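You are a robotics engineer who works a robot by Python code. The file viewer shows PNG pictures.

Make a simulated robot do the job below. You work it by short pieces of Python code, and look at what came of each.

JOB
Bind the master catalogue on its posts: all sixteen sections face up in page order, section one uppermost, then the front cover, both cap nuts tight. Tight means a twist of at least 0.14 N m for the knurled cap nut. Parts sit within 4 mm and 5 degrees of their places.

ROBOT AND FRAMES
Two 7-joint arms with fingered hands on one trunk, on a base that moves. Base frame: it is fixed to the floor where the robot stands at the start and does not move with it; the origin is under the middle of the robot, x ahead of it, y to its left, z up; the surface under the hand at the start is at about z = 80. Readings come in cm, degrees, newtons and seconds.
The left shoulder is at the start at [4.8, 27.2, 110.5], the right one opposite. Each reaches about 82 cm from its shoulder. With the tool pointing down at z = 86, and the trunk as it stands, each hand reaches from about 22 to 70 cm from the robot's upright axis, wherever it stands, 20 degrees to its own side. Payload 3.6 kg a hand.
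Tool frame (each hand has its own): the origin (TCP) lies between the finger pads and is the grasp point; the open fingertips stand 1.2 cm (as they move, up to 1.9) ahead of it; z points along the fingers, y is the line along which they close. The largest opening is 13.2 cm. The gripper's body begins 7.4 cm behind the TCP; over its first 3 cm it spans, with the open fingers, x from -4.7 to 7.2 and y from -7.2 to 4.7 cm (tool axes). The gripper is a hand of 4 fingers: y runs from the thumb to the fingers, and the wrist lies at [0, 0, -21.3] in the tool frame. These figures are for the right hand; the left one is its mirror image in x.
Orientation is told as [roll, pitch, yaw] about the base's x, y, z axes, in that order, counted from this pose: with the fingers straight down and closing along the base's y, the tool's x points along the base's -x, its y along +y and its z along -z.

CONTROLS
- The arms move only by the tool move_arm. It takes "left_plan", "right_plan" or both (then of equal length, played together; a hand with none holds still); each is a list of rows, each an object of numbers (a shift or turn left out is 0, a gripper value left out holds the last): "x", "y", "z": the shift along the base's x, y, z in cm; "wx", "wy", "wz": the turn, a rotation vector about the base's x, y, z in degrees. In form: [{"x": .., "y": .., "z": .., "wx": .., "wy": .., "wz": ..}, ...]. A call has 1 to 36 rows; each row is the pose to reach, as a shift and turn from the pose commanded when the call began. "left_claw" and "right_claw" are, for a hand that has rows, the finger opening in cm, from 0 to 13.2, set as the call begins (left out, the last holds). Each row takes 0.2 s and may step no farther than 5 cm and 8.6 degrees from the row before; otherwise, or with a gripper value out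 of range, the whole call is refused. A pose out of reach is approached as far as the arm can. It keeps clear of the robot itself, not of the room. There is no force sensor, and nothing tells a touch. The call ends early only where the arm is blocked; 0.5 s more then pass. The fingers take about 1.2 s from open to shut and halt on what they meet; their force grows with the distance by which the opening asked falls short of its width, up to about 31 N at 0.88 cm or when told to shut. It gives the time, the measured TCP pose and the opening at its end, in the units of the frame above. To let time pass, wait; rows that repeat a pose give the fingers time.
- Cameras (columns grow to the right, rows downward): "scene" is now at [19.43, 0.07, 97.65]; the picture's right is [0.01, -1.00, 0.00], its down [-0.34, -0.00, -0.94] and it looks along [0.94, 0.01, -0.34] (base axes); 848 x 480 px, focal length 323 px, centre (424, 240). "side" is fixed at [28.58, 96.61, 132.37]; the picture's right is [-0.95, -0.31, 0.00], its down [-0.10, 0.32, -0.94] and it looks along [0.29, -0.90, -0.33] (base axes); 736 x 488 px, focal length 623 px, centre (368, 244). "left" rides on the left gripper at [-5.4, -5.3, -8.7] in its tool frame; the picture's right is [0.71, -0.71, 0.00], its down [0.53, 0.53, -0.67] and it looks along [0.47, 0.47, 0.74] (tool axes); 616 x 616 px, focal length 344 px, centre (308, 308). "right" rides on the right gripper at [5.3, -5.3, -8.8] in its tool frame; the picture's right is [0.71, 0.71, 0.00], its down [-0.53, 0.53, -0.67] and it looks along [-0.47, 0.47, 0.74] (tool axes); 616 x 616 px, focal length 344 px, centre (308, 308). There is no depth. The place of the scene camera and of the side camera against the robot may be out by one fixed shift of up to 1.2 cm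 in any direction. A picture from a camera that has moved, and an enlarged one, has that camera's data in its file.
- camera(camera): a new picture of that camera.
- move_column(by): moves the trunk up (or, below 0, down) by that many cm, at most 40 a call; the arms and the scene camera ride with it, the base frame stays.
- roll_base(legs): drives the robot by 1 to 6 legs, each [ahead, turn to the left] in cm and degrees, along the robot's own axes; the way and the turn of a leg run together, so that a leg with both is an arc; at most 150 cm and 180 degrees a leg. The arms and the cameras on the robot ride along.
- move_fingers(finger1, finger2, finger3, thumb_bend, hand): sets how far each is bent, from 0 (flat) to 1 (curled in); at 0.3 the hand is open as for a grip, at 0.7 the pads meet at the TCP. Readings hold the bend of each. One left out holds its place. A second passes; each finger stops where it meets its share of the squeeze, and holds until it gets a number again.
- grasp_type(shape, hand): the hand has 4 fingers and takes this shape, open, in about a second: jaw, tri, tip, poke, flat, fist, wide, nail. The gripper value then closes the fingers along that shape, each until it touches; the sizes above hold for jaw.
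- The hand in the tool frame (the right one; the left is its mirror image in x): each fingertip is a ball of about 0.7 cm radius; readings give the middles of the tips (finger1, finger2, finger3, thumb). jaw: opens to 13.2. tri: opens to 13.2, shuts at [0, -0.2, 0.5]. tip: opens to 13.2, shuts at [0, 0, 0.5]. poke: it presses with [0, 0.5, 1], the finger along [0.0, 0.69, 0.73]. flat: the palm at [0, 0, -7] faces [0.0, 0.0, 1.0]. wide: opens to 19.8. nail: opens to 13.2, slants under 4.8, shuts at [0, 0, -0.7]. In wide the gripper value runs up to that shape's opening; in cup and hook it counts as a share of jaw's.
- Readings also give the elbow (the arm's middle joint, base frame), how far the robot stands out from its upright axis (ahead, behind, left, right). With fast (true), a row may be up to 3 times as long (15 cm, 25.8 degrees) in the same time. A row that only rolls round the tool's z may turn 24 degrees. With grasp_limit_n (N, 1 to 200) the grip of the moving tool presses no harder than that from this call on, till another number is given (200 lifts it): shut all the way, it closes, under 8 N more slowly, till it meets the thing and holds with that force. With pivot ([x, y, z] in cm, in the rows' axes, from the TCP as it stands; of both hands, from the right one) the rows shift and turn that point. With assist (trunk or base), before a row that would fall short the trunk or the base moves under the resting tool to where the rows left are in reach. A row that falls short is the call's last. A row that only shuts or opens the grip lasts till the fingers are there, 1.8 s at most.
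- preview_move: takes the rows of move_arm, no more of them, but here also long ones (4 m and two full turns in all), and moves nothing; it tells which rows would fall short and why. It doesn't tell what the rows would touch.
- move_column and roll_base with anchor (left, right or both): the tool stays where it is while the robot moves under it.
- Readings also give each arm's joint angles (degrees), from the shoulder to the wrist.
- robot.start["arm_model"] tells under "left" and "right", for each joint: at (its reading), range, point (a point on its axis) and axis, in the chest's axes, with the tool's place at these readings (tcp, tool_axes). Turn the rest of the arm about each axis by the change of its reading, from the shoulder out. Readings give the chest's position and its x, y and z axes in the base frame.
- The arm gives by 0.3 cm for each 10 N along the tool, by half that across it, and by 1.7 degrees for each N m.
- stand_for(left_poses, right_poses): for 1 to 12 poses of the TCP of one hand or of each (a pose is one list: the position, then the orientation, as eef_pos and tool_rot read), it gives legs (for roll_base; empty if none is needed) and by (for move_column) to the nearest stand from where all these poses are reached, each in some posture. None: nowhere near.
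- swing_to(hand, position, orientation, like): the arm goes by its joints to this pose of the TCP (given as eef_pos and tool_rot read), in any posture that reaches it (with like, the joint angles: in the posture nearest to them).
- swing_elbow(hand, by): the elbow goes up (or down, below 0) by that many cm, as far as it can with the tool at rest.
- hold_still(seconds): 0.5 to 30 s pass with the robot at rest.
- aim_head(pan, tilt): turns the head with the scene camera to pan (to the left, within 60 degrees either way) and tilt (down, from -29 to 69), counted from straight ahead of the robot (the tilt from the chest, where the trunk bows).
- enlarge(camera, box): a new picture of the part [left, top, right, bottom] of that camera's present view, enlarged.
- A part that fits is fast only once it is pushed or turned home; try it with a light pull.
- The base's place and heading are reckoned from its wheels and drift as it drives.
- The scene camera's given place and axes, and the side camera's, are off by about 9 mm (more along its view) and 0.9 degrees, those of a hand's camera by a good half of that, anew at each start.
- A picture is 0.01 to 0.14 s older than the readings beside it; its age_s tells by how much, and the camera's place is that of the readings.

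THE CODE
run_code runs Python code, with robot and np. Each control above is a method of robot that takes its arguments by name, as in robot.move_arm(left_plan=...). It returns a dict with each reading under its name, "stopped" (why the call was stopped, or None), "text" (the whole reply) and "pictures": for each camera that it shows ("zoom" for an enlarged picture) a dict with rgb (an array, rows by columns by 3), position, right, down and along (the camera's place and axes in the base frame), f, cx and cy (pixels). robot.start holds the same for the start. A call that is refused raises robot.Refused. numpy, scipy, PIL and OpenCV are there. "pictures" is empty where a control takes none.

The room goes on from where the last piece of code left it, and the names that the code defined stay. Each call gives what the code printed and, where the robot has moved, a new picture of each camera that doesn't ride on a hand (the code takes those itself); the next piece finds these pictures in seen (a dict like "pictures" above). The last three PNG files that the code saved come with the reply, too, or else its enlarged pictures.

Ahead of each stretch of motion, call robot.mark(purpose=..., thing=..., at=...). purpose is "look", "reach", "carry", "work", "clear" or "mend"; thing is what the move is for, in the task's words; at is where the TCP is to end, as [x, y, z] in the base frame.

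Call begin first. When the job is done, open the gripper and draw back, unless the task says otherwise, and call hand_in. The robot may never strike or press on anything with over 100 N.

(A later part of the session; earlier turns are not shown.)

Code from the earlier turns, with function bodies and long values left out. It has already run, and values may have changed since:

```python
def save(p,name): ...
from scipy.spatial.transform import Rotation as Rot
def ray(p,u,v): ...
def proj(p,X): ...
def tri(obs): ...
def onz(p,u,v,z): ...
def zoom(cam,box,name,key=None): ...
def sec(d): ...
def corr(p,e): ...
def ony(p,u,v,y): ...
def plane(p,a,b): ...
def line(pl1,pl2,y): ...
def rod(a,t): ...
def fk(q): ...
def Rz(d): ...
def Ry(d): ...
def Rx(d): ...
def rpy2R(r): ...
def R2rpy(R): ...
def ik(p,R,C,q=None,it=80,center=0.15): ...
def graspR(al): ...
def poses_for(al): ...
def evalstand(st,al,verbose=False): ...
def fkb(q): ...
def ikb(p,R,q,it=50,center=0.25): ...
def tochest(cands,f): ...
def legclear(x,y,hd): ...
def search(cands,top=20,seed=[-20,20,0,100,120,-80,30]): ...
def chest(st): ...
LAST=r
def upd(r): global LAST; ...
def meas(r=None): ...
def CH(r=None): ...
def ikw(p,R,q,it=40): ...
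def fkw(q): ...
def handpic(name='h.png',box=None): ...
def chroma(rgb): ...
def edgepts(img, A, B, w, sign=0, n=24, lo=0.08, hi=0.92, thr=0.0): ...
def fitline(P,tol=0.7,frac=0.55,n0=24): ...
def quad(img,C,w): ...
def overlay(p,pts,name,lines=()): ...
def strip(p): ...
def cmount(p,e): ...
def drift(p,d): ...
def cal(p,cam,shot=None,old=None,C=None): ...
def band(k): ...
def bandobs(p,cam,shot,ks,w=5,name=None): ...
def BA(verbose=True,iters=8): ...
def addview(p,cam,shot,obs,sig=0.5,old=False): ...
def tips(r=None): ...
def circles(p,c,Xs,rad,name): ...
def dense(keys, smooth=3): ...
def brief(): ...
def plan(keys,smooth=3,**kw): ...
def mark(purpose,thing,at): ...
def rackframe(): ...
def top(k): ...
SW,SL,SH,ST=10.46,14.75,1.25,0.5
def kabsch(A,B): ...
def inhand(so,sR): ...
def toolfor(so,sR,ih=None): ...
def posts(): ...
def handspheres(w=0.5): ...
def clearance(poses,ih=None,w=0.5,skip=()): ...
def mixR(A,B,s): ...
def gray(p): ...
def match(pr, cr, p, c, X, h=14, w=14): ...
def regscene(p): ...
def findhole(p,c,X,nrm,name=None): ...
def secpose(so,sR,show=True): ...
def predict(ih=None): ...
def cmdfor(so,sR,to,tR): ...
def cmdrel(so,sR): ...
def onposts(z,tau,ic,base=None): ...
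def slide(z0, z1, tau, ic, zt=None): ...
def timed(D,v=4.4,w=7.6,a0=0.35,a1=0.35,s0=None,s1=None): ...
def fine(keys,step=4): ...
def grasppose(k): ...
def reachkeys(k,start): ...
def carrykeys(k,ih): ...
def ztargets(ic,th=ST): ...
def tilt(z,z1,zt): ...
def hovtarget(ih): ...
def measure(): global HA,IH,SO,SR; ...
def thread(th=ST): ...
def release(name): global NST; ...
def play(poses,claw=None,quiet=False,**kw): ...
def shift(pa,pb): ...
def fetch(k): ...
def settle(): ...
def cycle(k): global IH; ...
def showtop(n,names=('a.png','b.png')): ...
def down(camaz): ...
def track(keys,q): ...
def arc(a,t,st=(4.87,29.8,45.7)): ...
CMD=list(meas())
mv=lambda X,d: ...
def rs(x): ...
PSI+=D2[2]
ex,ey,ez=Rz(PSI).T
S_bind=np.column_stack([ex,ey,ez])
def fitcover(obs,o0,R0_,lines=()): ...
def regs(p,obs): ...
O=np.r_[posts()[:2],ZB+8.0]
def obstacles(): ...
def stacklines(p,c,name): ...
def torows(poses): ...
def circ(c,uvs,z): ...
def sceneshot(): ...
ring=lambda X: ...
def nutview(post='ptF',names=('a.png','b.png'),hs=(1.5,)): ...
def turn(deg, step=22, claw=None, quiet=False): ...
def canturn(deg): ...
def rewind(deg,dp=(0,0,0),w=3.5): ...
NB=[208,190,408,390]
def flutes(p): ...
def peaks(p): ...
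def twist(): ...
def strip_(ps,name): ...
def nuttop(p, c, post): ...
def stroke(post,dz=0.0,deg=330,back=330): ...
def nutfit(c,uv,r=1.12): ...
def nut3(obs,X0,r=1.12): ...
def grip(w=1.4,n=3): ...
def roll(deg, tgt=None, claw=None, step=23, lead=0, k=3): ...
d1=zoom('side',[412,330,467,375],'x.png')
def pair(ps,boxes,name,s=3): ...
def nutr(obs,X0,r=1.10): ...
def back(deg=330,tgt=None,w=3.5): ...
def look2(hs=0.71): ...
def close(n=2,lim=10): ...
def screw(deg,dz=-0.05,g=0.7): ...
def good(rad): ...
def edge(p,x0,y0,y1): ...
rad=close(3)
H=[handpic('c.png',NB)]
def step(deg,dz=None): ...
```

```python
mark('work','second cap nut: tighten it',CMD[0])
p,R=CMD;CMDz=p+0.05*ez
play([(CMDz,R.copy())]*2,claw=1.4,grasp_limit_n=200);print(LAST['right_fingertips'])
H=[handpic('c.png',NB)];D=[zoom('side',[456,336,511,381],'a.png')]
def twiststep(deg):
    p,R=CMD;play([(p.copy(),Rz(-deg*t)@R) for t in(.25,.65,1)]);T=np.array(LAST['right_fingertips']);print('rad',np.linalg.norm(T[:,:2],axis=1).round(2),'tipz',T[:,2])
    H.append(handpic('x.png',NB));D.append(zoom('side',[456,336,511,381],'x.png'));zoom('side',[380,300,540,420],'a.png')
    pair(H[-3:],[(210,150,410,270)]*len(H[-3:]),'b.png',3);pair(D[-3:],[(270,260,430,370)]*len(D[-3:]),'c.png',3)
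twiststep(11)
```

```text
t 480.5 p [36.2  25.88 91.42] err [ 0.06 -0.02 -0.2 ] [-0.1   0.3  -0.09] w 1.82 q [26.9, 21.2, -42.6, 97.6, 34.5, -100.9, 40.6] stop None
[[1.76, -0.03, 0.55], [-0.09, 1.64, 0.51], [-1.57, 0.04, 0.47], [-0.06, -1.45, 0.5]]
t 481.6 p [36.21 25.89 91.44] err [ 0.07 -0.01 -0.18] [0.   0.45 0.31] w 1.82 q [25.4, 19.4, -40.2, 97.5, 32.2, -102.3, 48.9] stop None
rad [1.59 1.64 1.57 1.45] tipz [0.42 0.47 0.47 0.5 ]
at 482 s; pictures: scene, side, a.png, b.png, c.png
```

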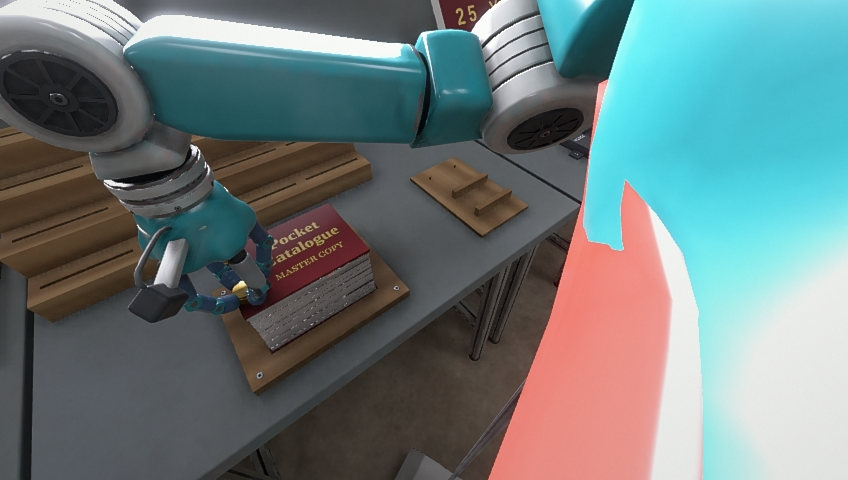

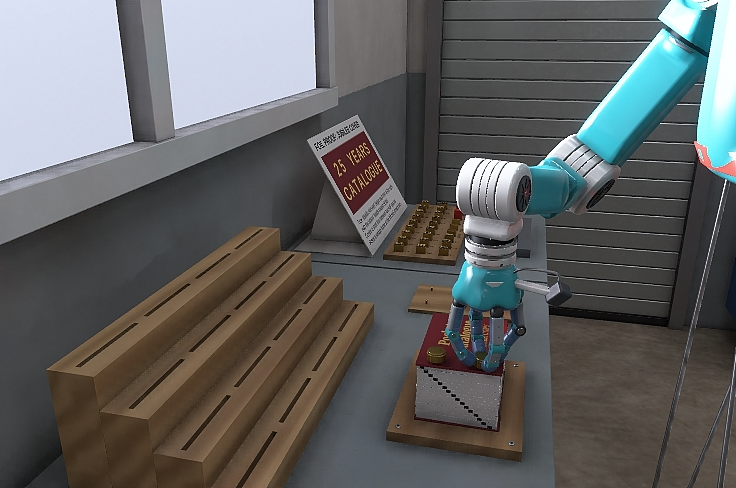

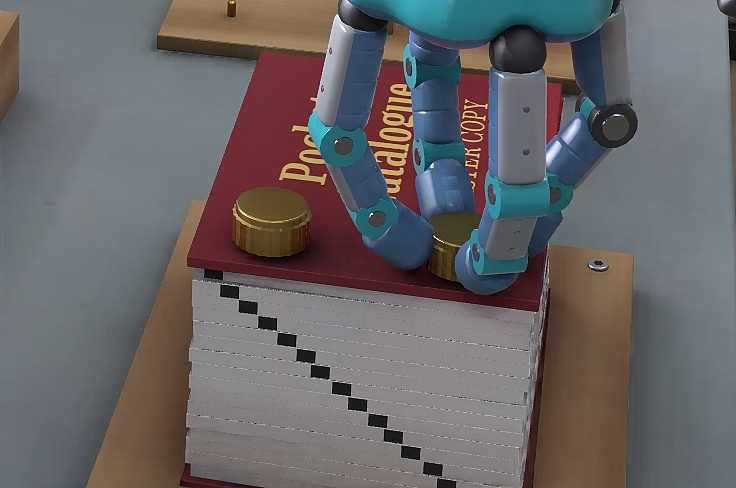

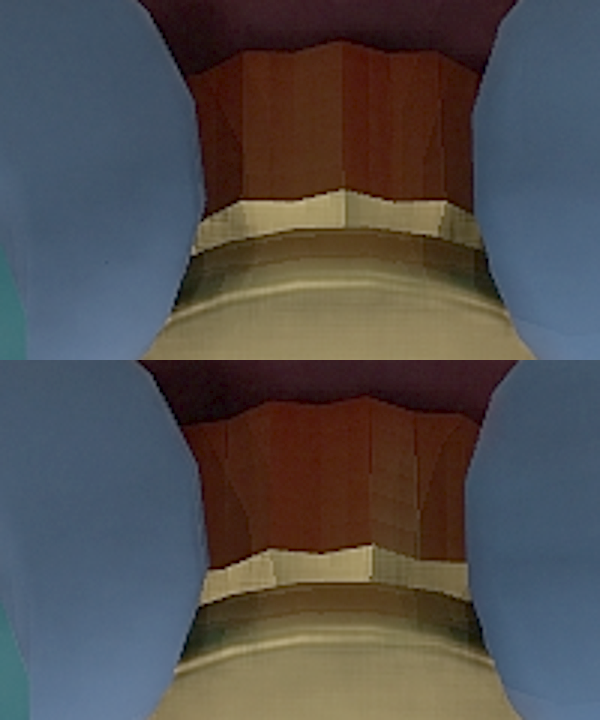

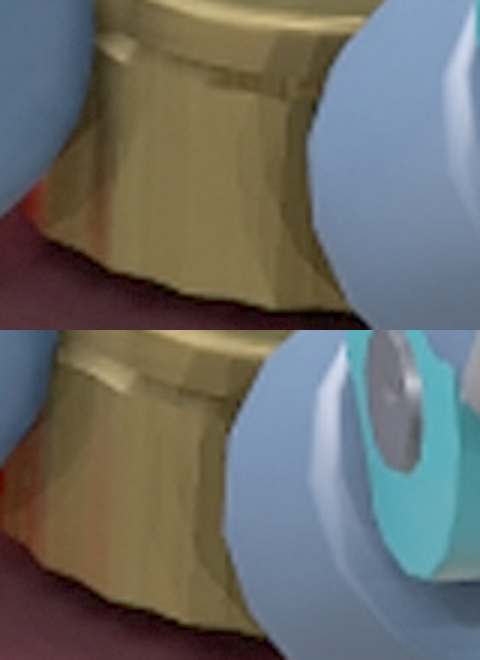

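```python
play([tuple(CMD)]*3,claw=0.0);print(LAST['right_fingertips'])
H=[handpic('c.png',NB)];D=[zoom('side',[456,336,511,381],'a.png')]
T=np.array(LAST['right_fingertips']);rad=np.linalg.norm(T[:,:2],axis=1)
if rad.max()-rad.min()<0.5: twiststep(11)
```

```text
t 482.7 p [36.2  25.89 91.4 ] err [ 0.06 -0.01 -0.22] [-0.04  0.31  0.31] w 1.91 q [25.4, 19.4, -40.2, 97.5, 32.1, -102.2, 48.9] stop None
[[1.59, -0.04, 0.42], [-0.02, 1.64, 0.47], [-1.48, -0.02, 0.42], [-0.06, -1.45, 0.5]]
t 483.8 p [36.   25.56 91.6 ] err [-0.14 -0.34 -0.02] [ 0.22 -0.04  0.51] w 1.92 q [23.6, 17.7, -37.9, 98.0, 29.2, -103.5, 57.5] stop None
rad [1.66 1.81 1.23 1.28] tipz [0.34 0.63 0.33 0.44]
at 484 s; pictures: scene, side, a.png, b.png, c.png
```

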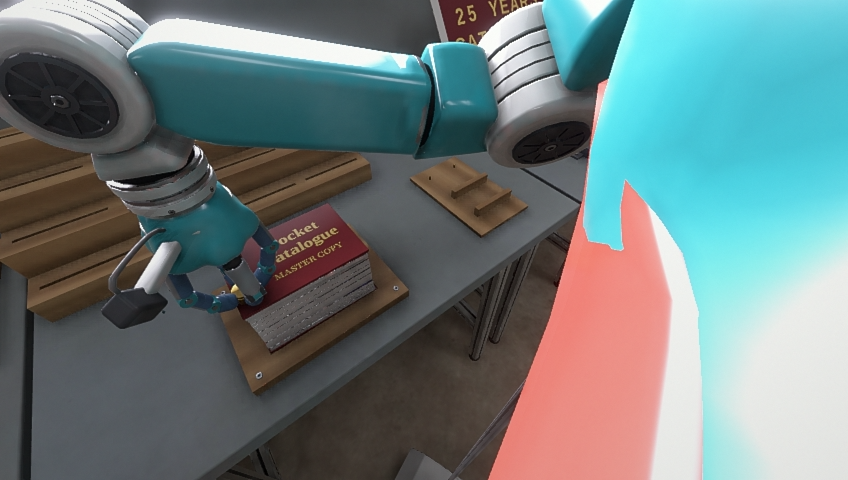

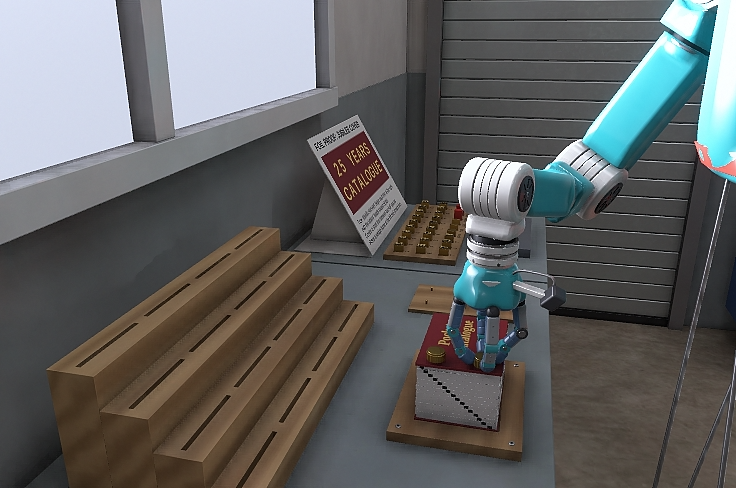

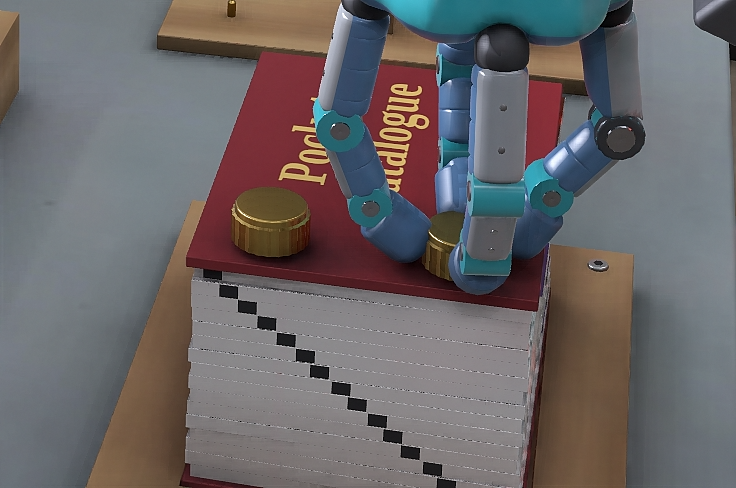

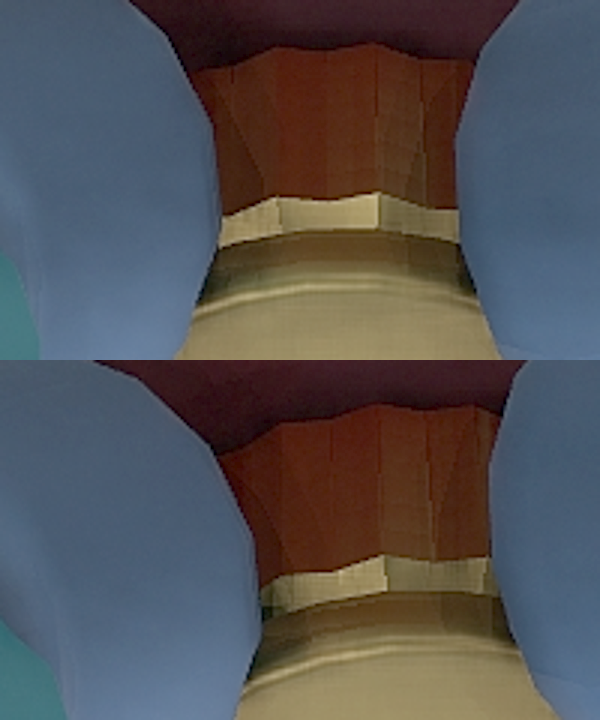

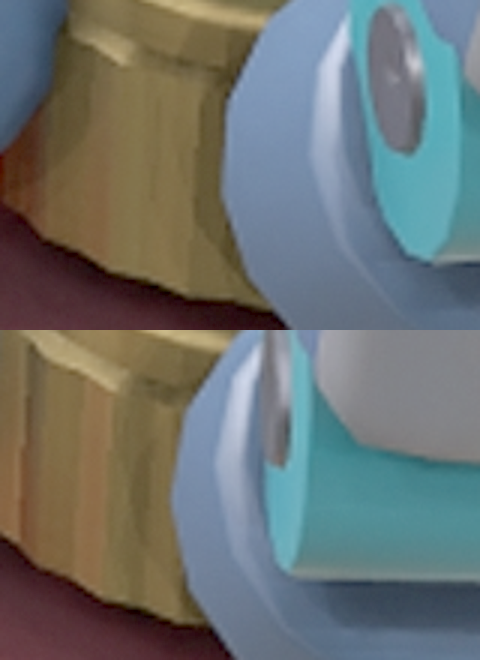

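```python
p,R=CMD;mark('clear','second cap nut',p+3*ez)
play([(p.copy(),R.copy()),(p+0.05*ez,R.copy()),(p+0.6*ez,R.copy()),(p+1.6*ez,R.copy()),(p+3*ez,R.copy())],claw=4.3);print(LAST['right_fingertips'])
pd=zoom('side',[400,320,520,400],'a.png');ps=zoom('scene',[200,225,320,335],'b.png')
p,R=CMD;keys=[(p+np.array([0,-1,6.]),R),(np.array([40,-2,106.]),R)]
rows=plan(keys);print(len(rows),robot.preview_move(right_plan=torows(rows))['text'][:200],min(clearance(rows[2:],None,w=9)))
```

```text
t 486.1 p [36.19 25.91 94.68] err [0.05 0.01 0.06] [ 0.32 -0.02  0.01] w 4.32 q [25.2, 17.5, -36.1, 101.9, 30.6, -108.8, 59.2] stop None
[[2.86, 0.05, 0.54], [0.0, 2.81, 0.45], [-2.8, -0.01, 0.48], [0.0, -2.97, 0.48]]
10 every row is in reach
right fingertips at the last pose, as now bent (base frame): [[39.3, 0.8, 105.5], [42.8, -1.3, 105.5], [40.8, -4.7, 105.5], [37.3, -2.8, 105.5]] (8.6, 'hand0', 'ptN')
at 486 s; pictures: scene, side, a.png, b.png
```

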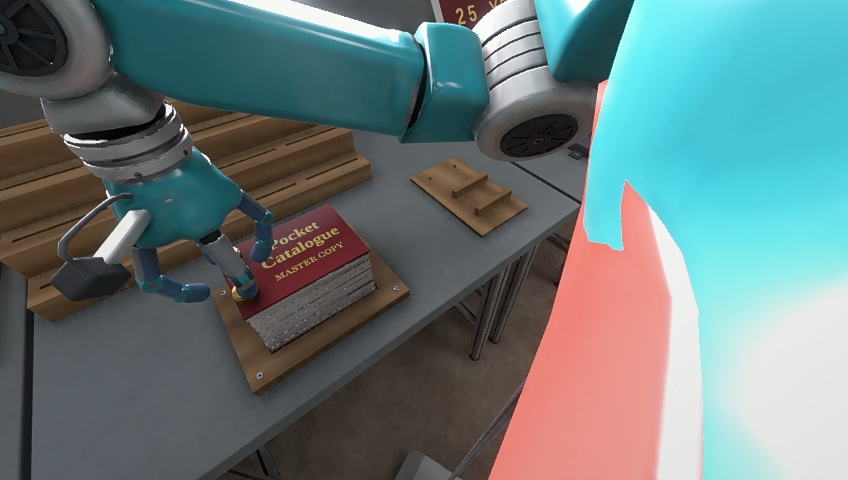

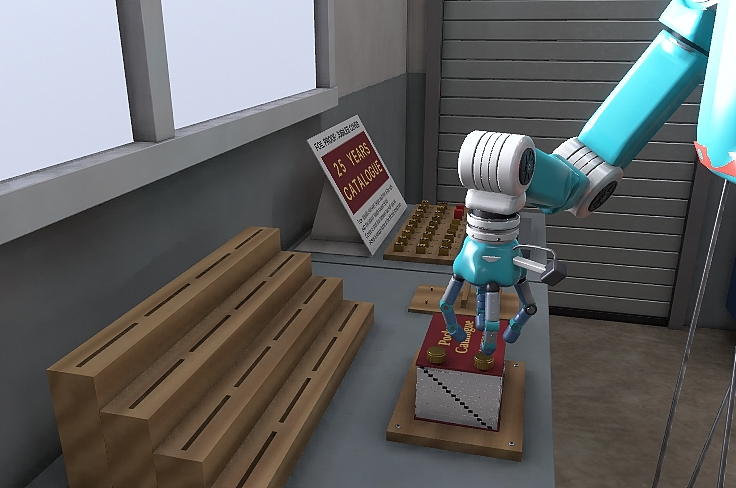

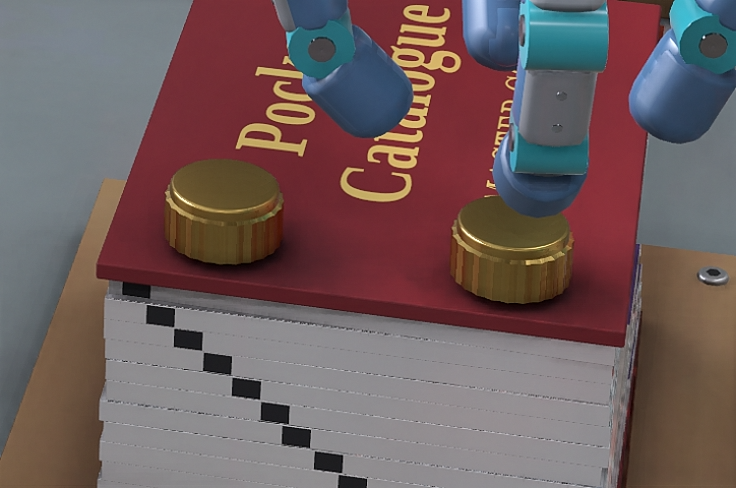

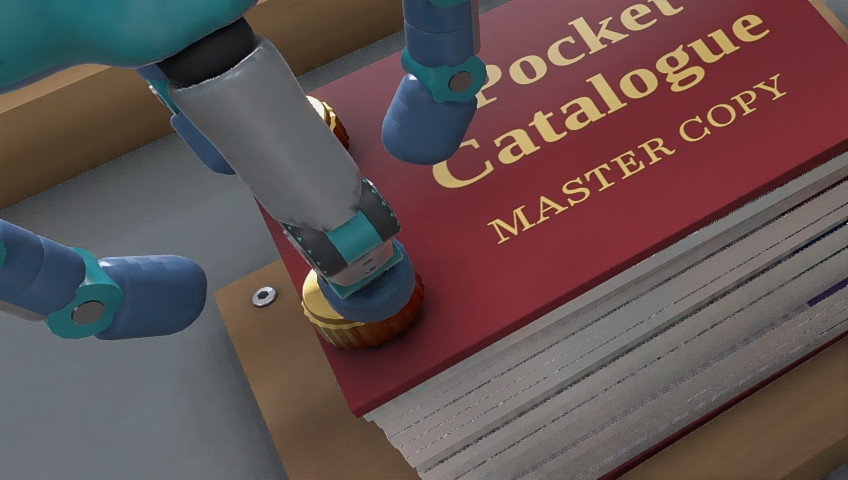

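```python
ps=zoom('scene',[230,215,400,360],'a.png');pd=zoom('side',[400,305,540,445],'b.png');ph=handpic('c.png')
```

```text
at 486 s; pictures: a.png, b.png, c.png
```

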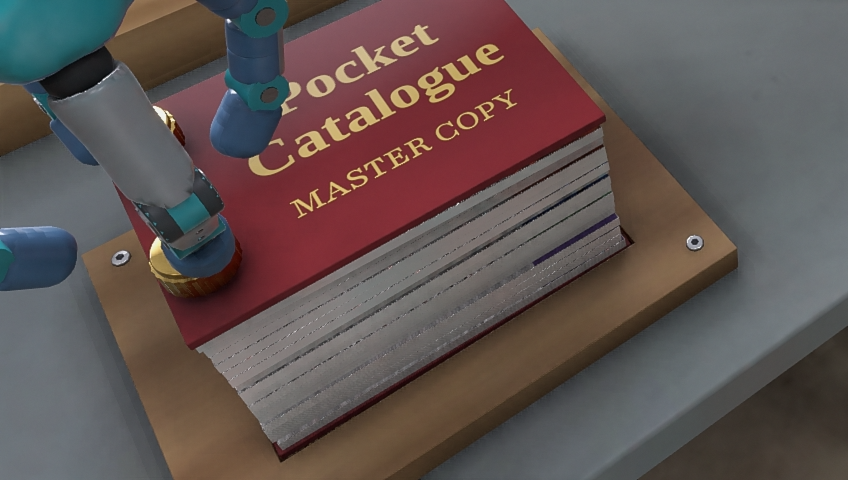

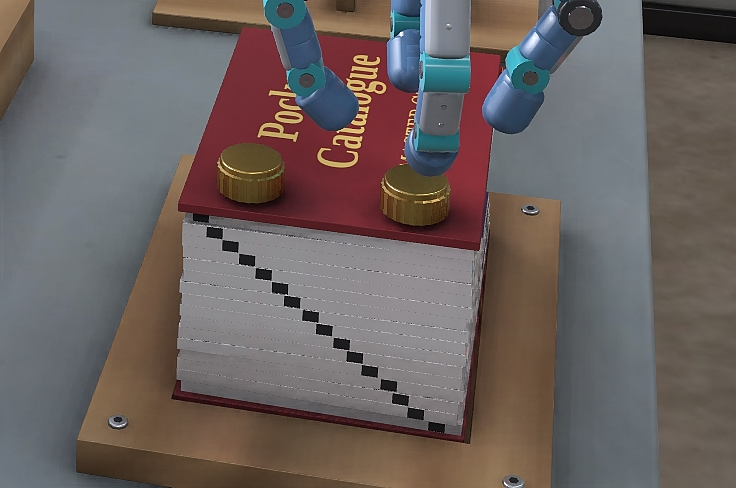

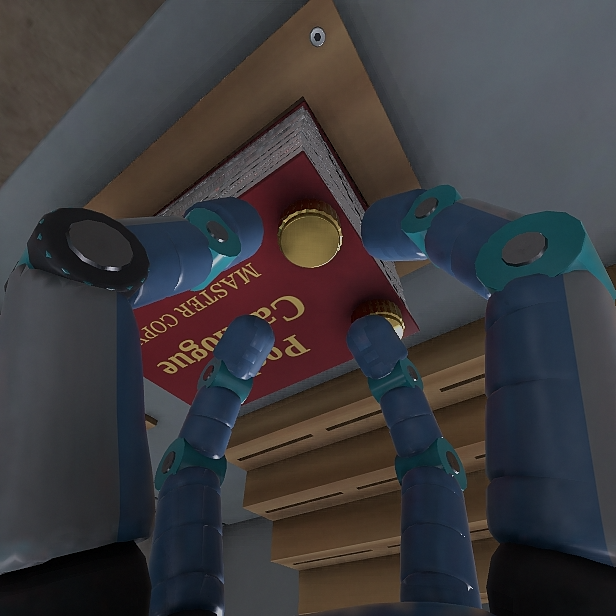

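```python
cd=cal(pd,'d');cs=cal(ps,'s','s7')
o,Rc=fitcover([(cd,'fFL',(480,241)),(cs,'fFL',(187,343)),(cs,'fFR',(605,118)),(cd,'fBL',(178,204)),(cd,'fBR',(242,27))],O+0.15*ez,Rz(PSI))
ctr=o+Rc@[0,-6.25,0];print('cover',S_bind.T@(ctr-(O+S_bind@[0,-6.25,0.175])),np.degrees(Rot.from_matrix(Rz(PSI).T@Rc).as_rotvec()))
p1=zoom('scene',[345,245,395,300],'x.png');stacklines(p1,cal(p1,'s','s7'),'a.png')
p2=zoom('scene',[235,305,290,360],'x.png');stacklines(p2,cal(p2,'s','s7'),'b.png')
p3=zoom('side',[405,358,515,438],'x.png');stacklines(p3,cal(p3,'d'),'c.png')
for p_ in(p1,p2):
    c_=cal(p_,'s','s7');X=O+S_bind@[-SW/2,SH-SL,-4] if p_ is p1 else O+S_bind@[-SW/2,SH,-4];print(proj(c_,X),proj(c_,X+0.4*ex)-proj(c_,X),proj(c_,X+0.4*ey)-proj(c_,X))
```

```text
res [ 0.3  1.  -1.2  1.6  2.3 -2.3 -1.2 -1.4  0.1  1.6]
cover [ 0.06  0.09 -0.05] [ 0.38  0.21 -0.27]
[438.33 225.49] [-14.1 -16.6] [-22.54  13.22]
[408.2  269.56] [-10.96 -22.63] [-30.85  18.09]
at 486 s; pictures: b.png, x.png, c.png
```

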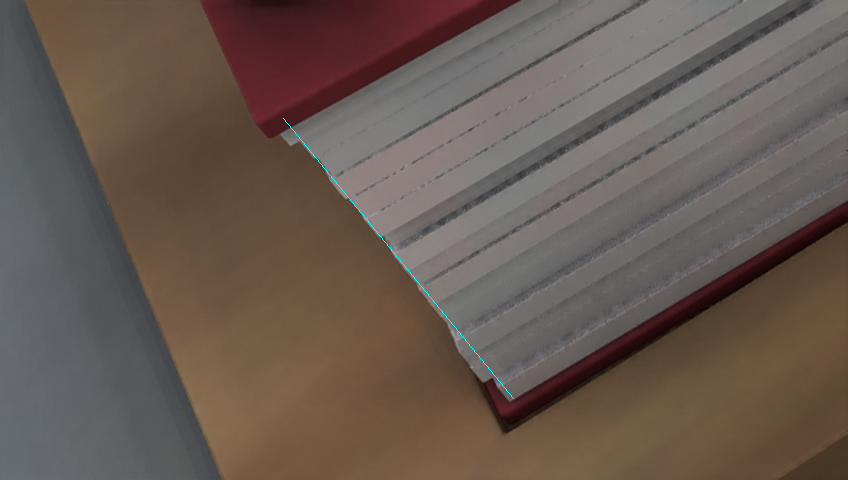

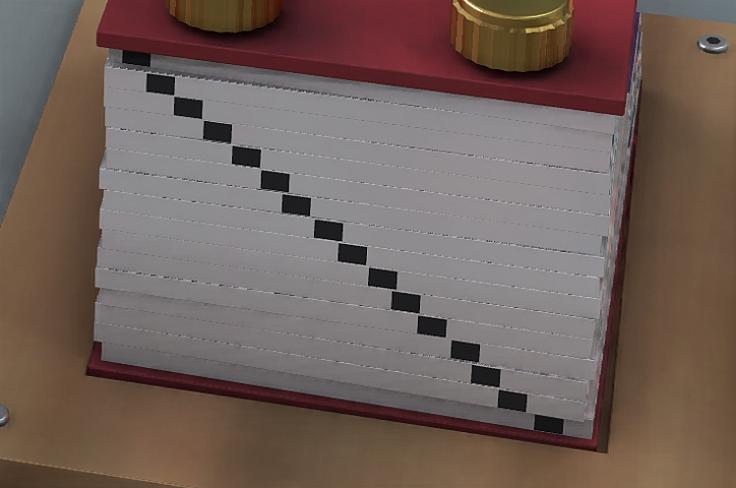

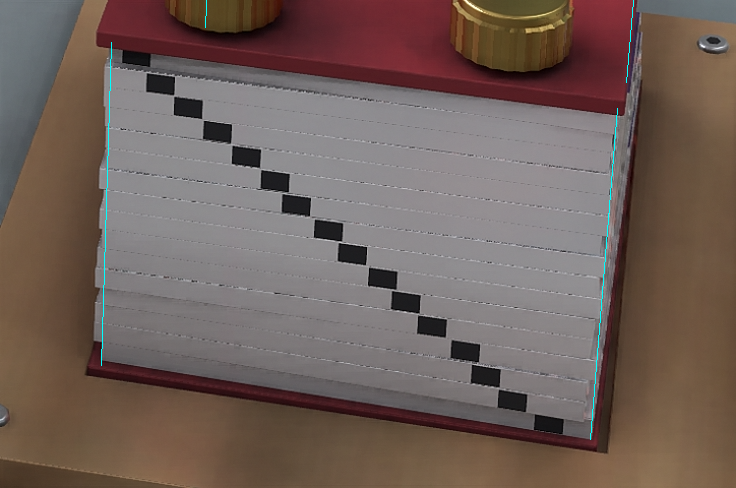

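```python
stacklines(p1,cal(p1,'s','s7'),'a.png')
p4=zoom('side',[470,315,545,395],'x.png');stacklines(p4,cal(p4,'d'),'b.png')
c_=cal(p4,'d');X=O+S_bind@[-SW/2,SH-SL,-6];print(proj(c_,X),proj(c_,X+0.4*ex)-proj(c_,X),proj(c_,X+0.4*ey)-proj(c_,X),SW,SH,SL)
```

```text
[343.18 273.17] [-16.65  -2.09] [-0.83  8.1 ] 10.46 1.25 14.75
at 486 s; pictures: a.png, x.png, b.png
```

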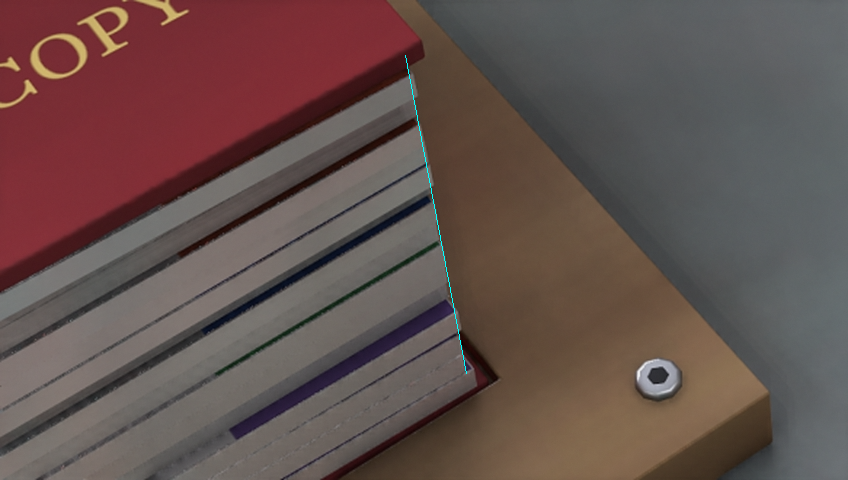

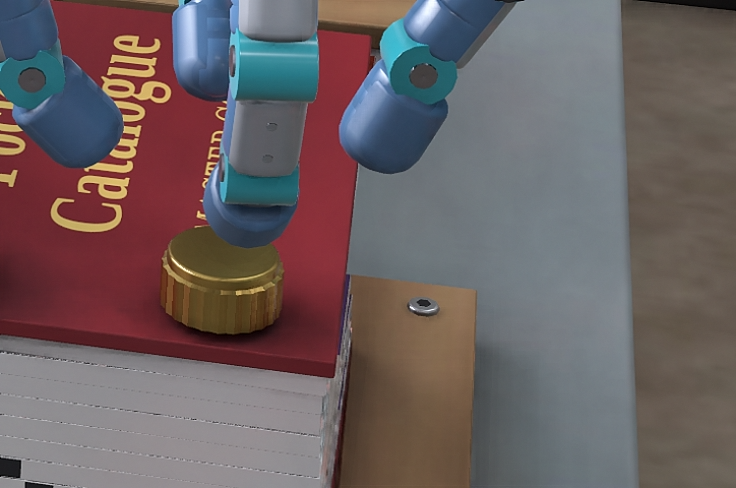

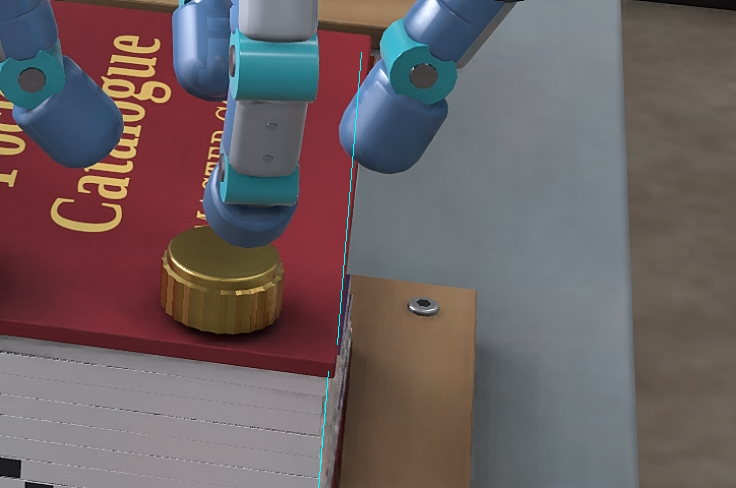

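```python
mark('clear','bound catalogue',rows[-1][0])
play(rows,claw=9)
pd=zoom('side',[385,300,545,470],'a.png');ps=zoom('scene',[200,190,420,395],'b.png')
pf=zoom('side',[412,330,467,375],'x.png');pn=zoom('side',[456,336,511,381],'x.png')
print('far',edge(pf,325,165,195),'near',edge(pn,400,145,195))
pair([d1,pf,pn],[(220,160,500,380)]*3,'c.png',2)
```

```text
t 488.5 p [ 40.06  -1.98 106.15] err [0.06 0.02 0.15] [0.41 0.01 0.  ] w 8.9 q [9.2, 87.0, -23.4, 129.1, 78.5, -80.2, 54.5] stop None
far 174.3732303545388 near 181.22778018469026
at 489 s; pictures: scene, side, b.png, x.png, c.png
```

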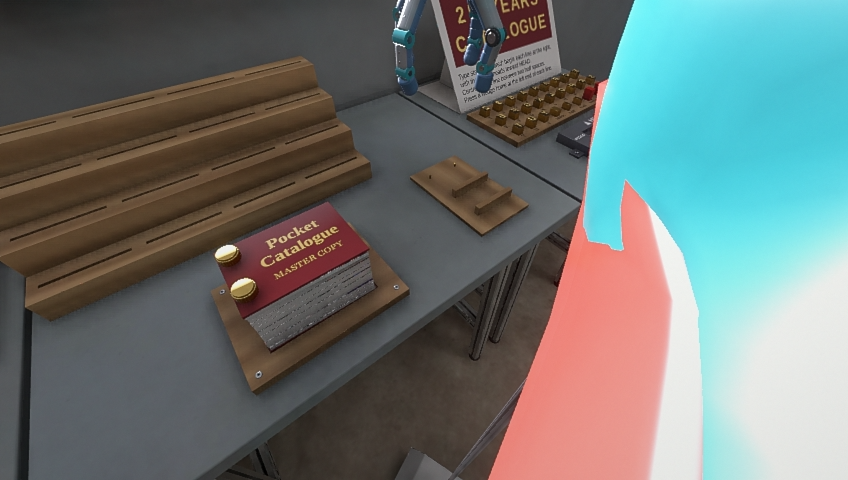

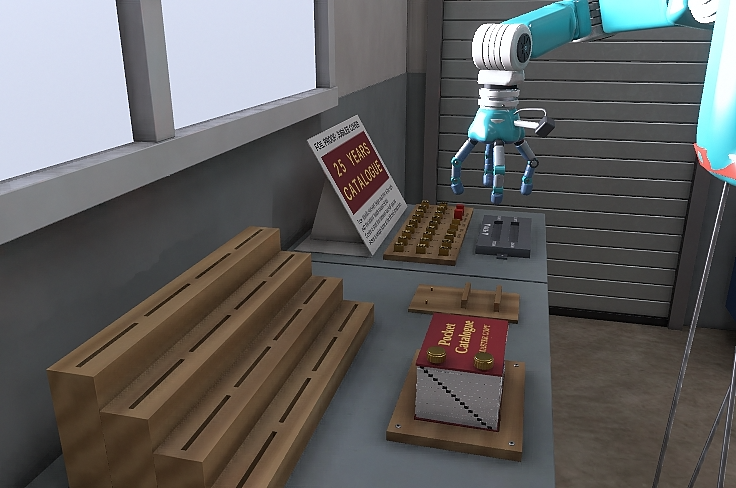

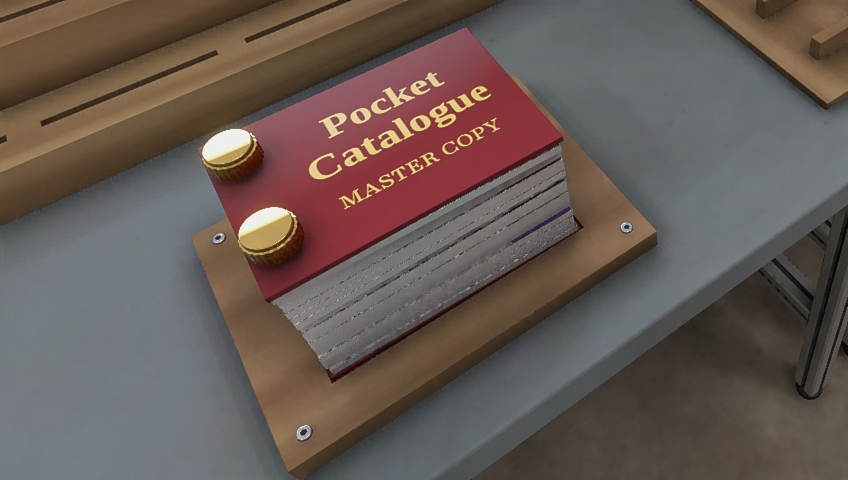

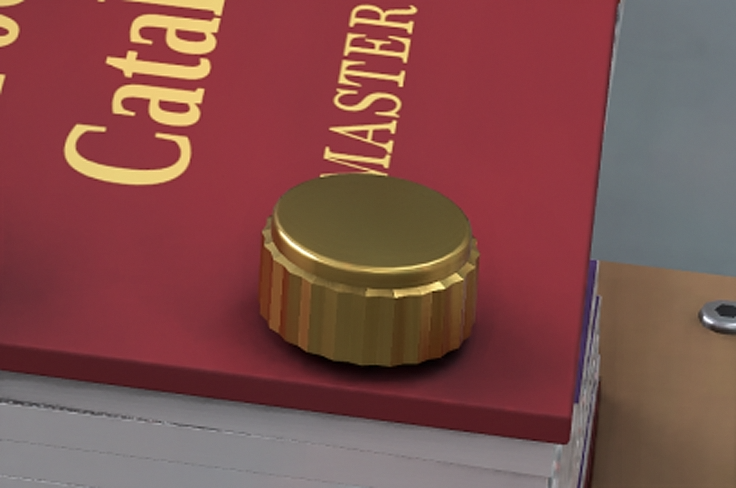

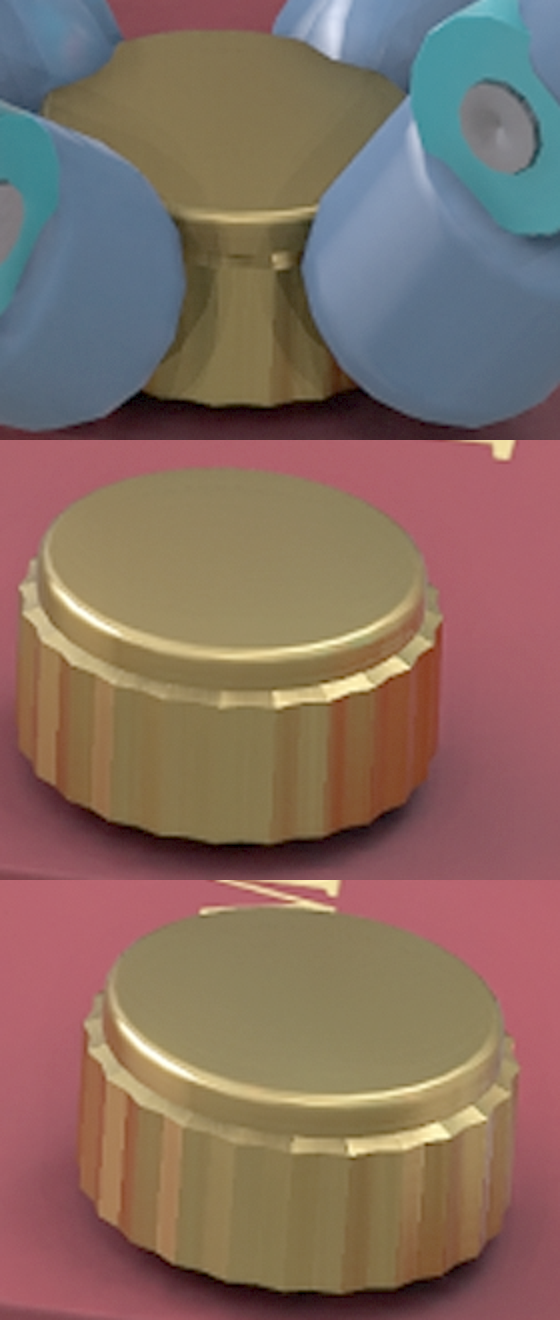

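Request:
hand_in()

```text
Handed in.
```

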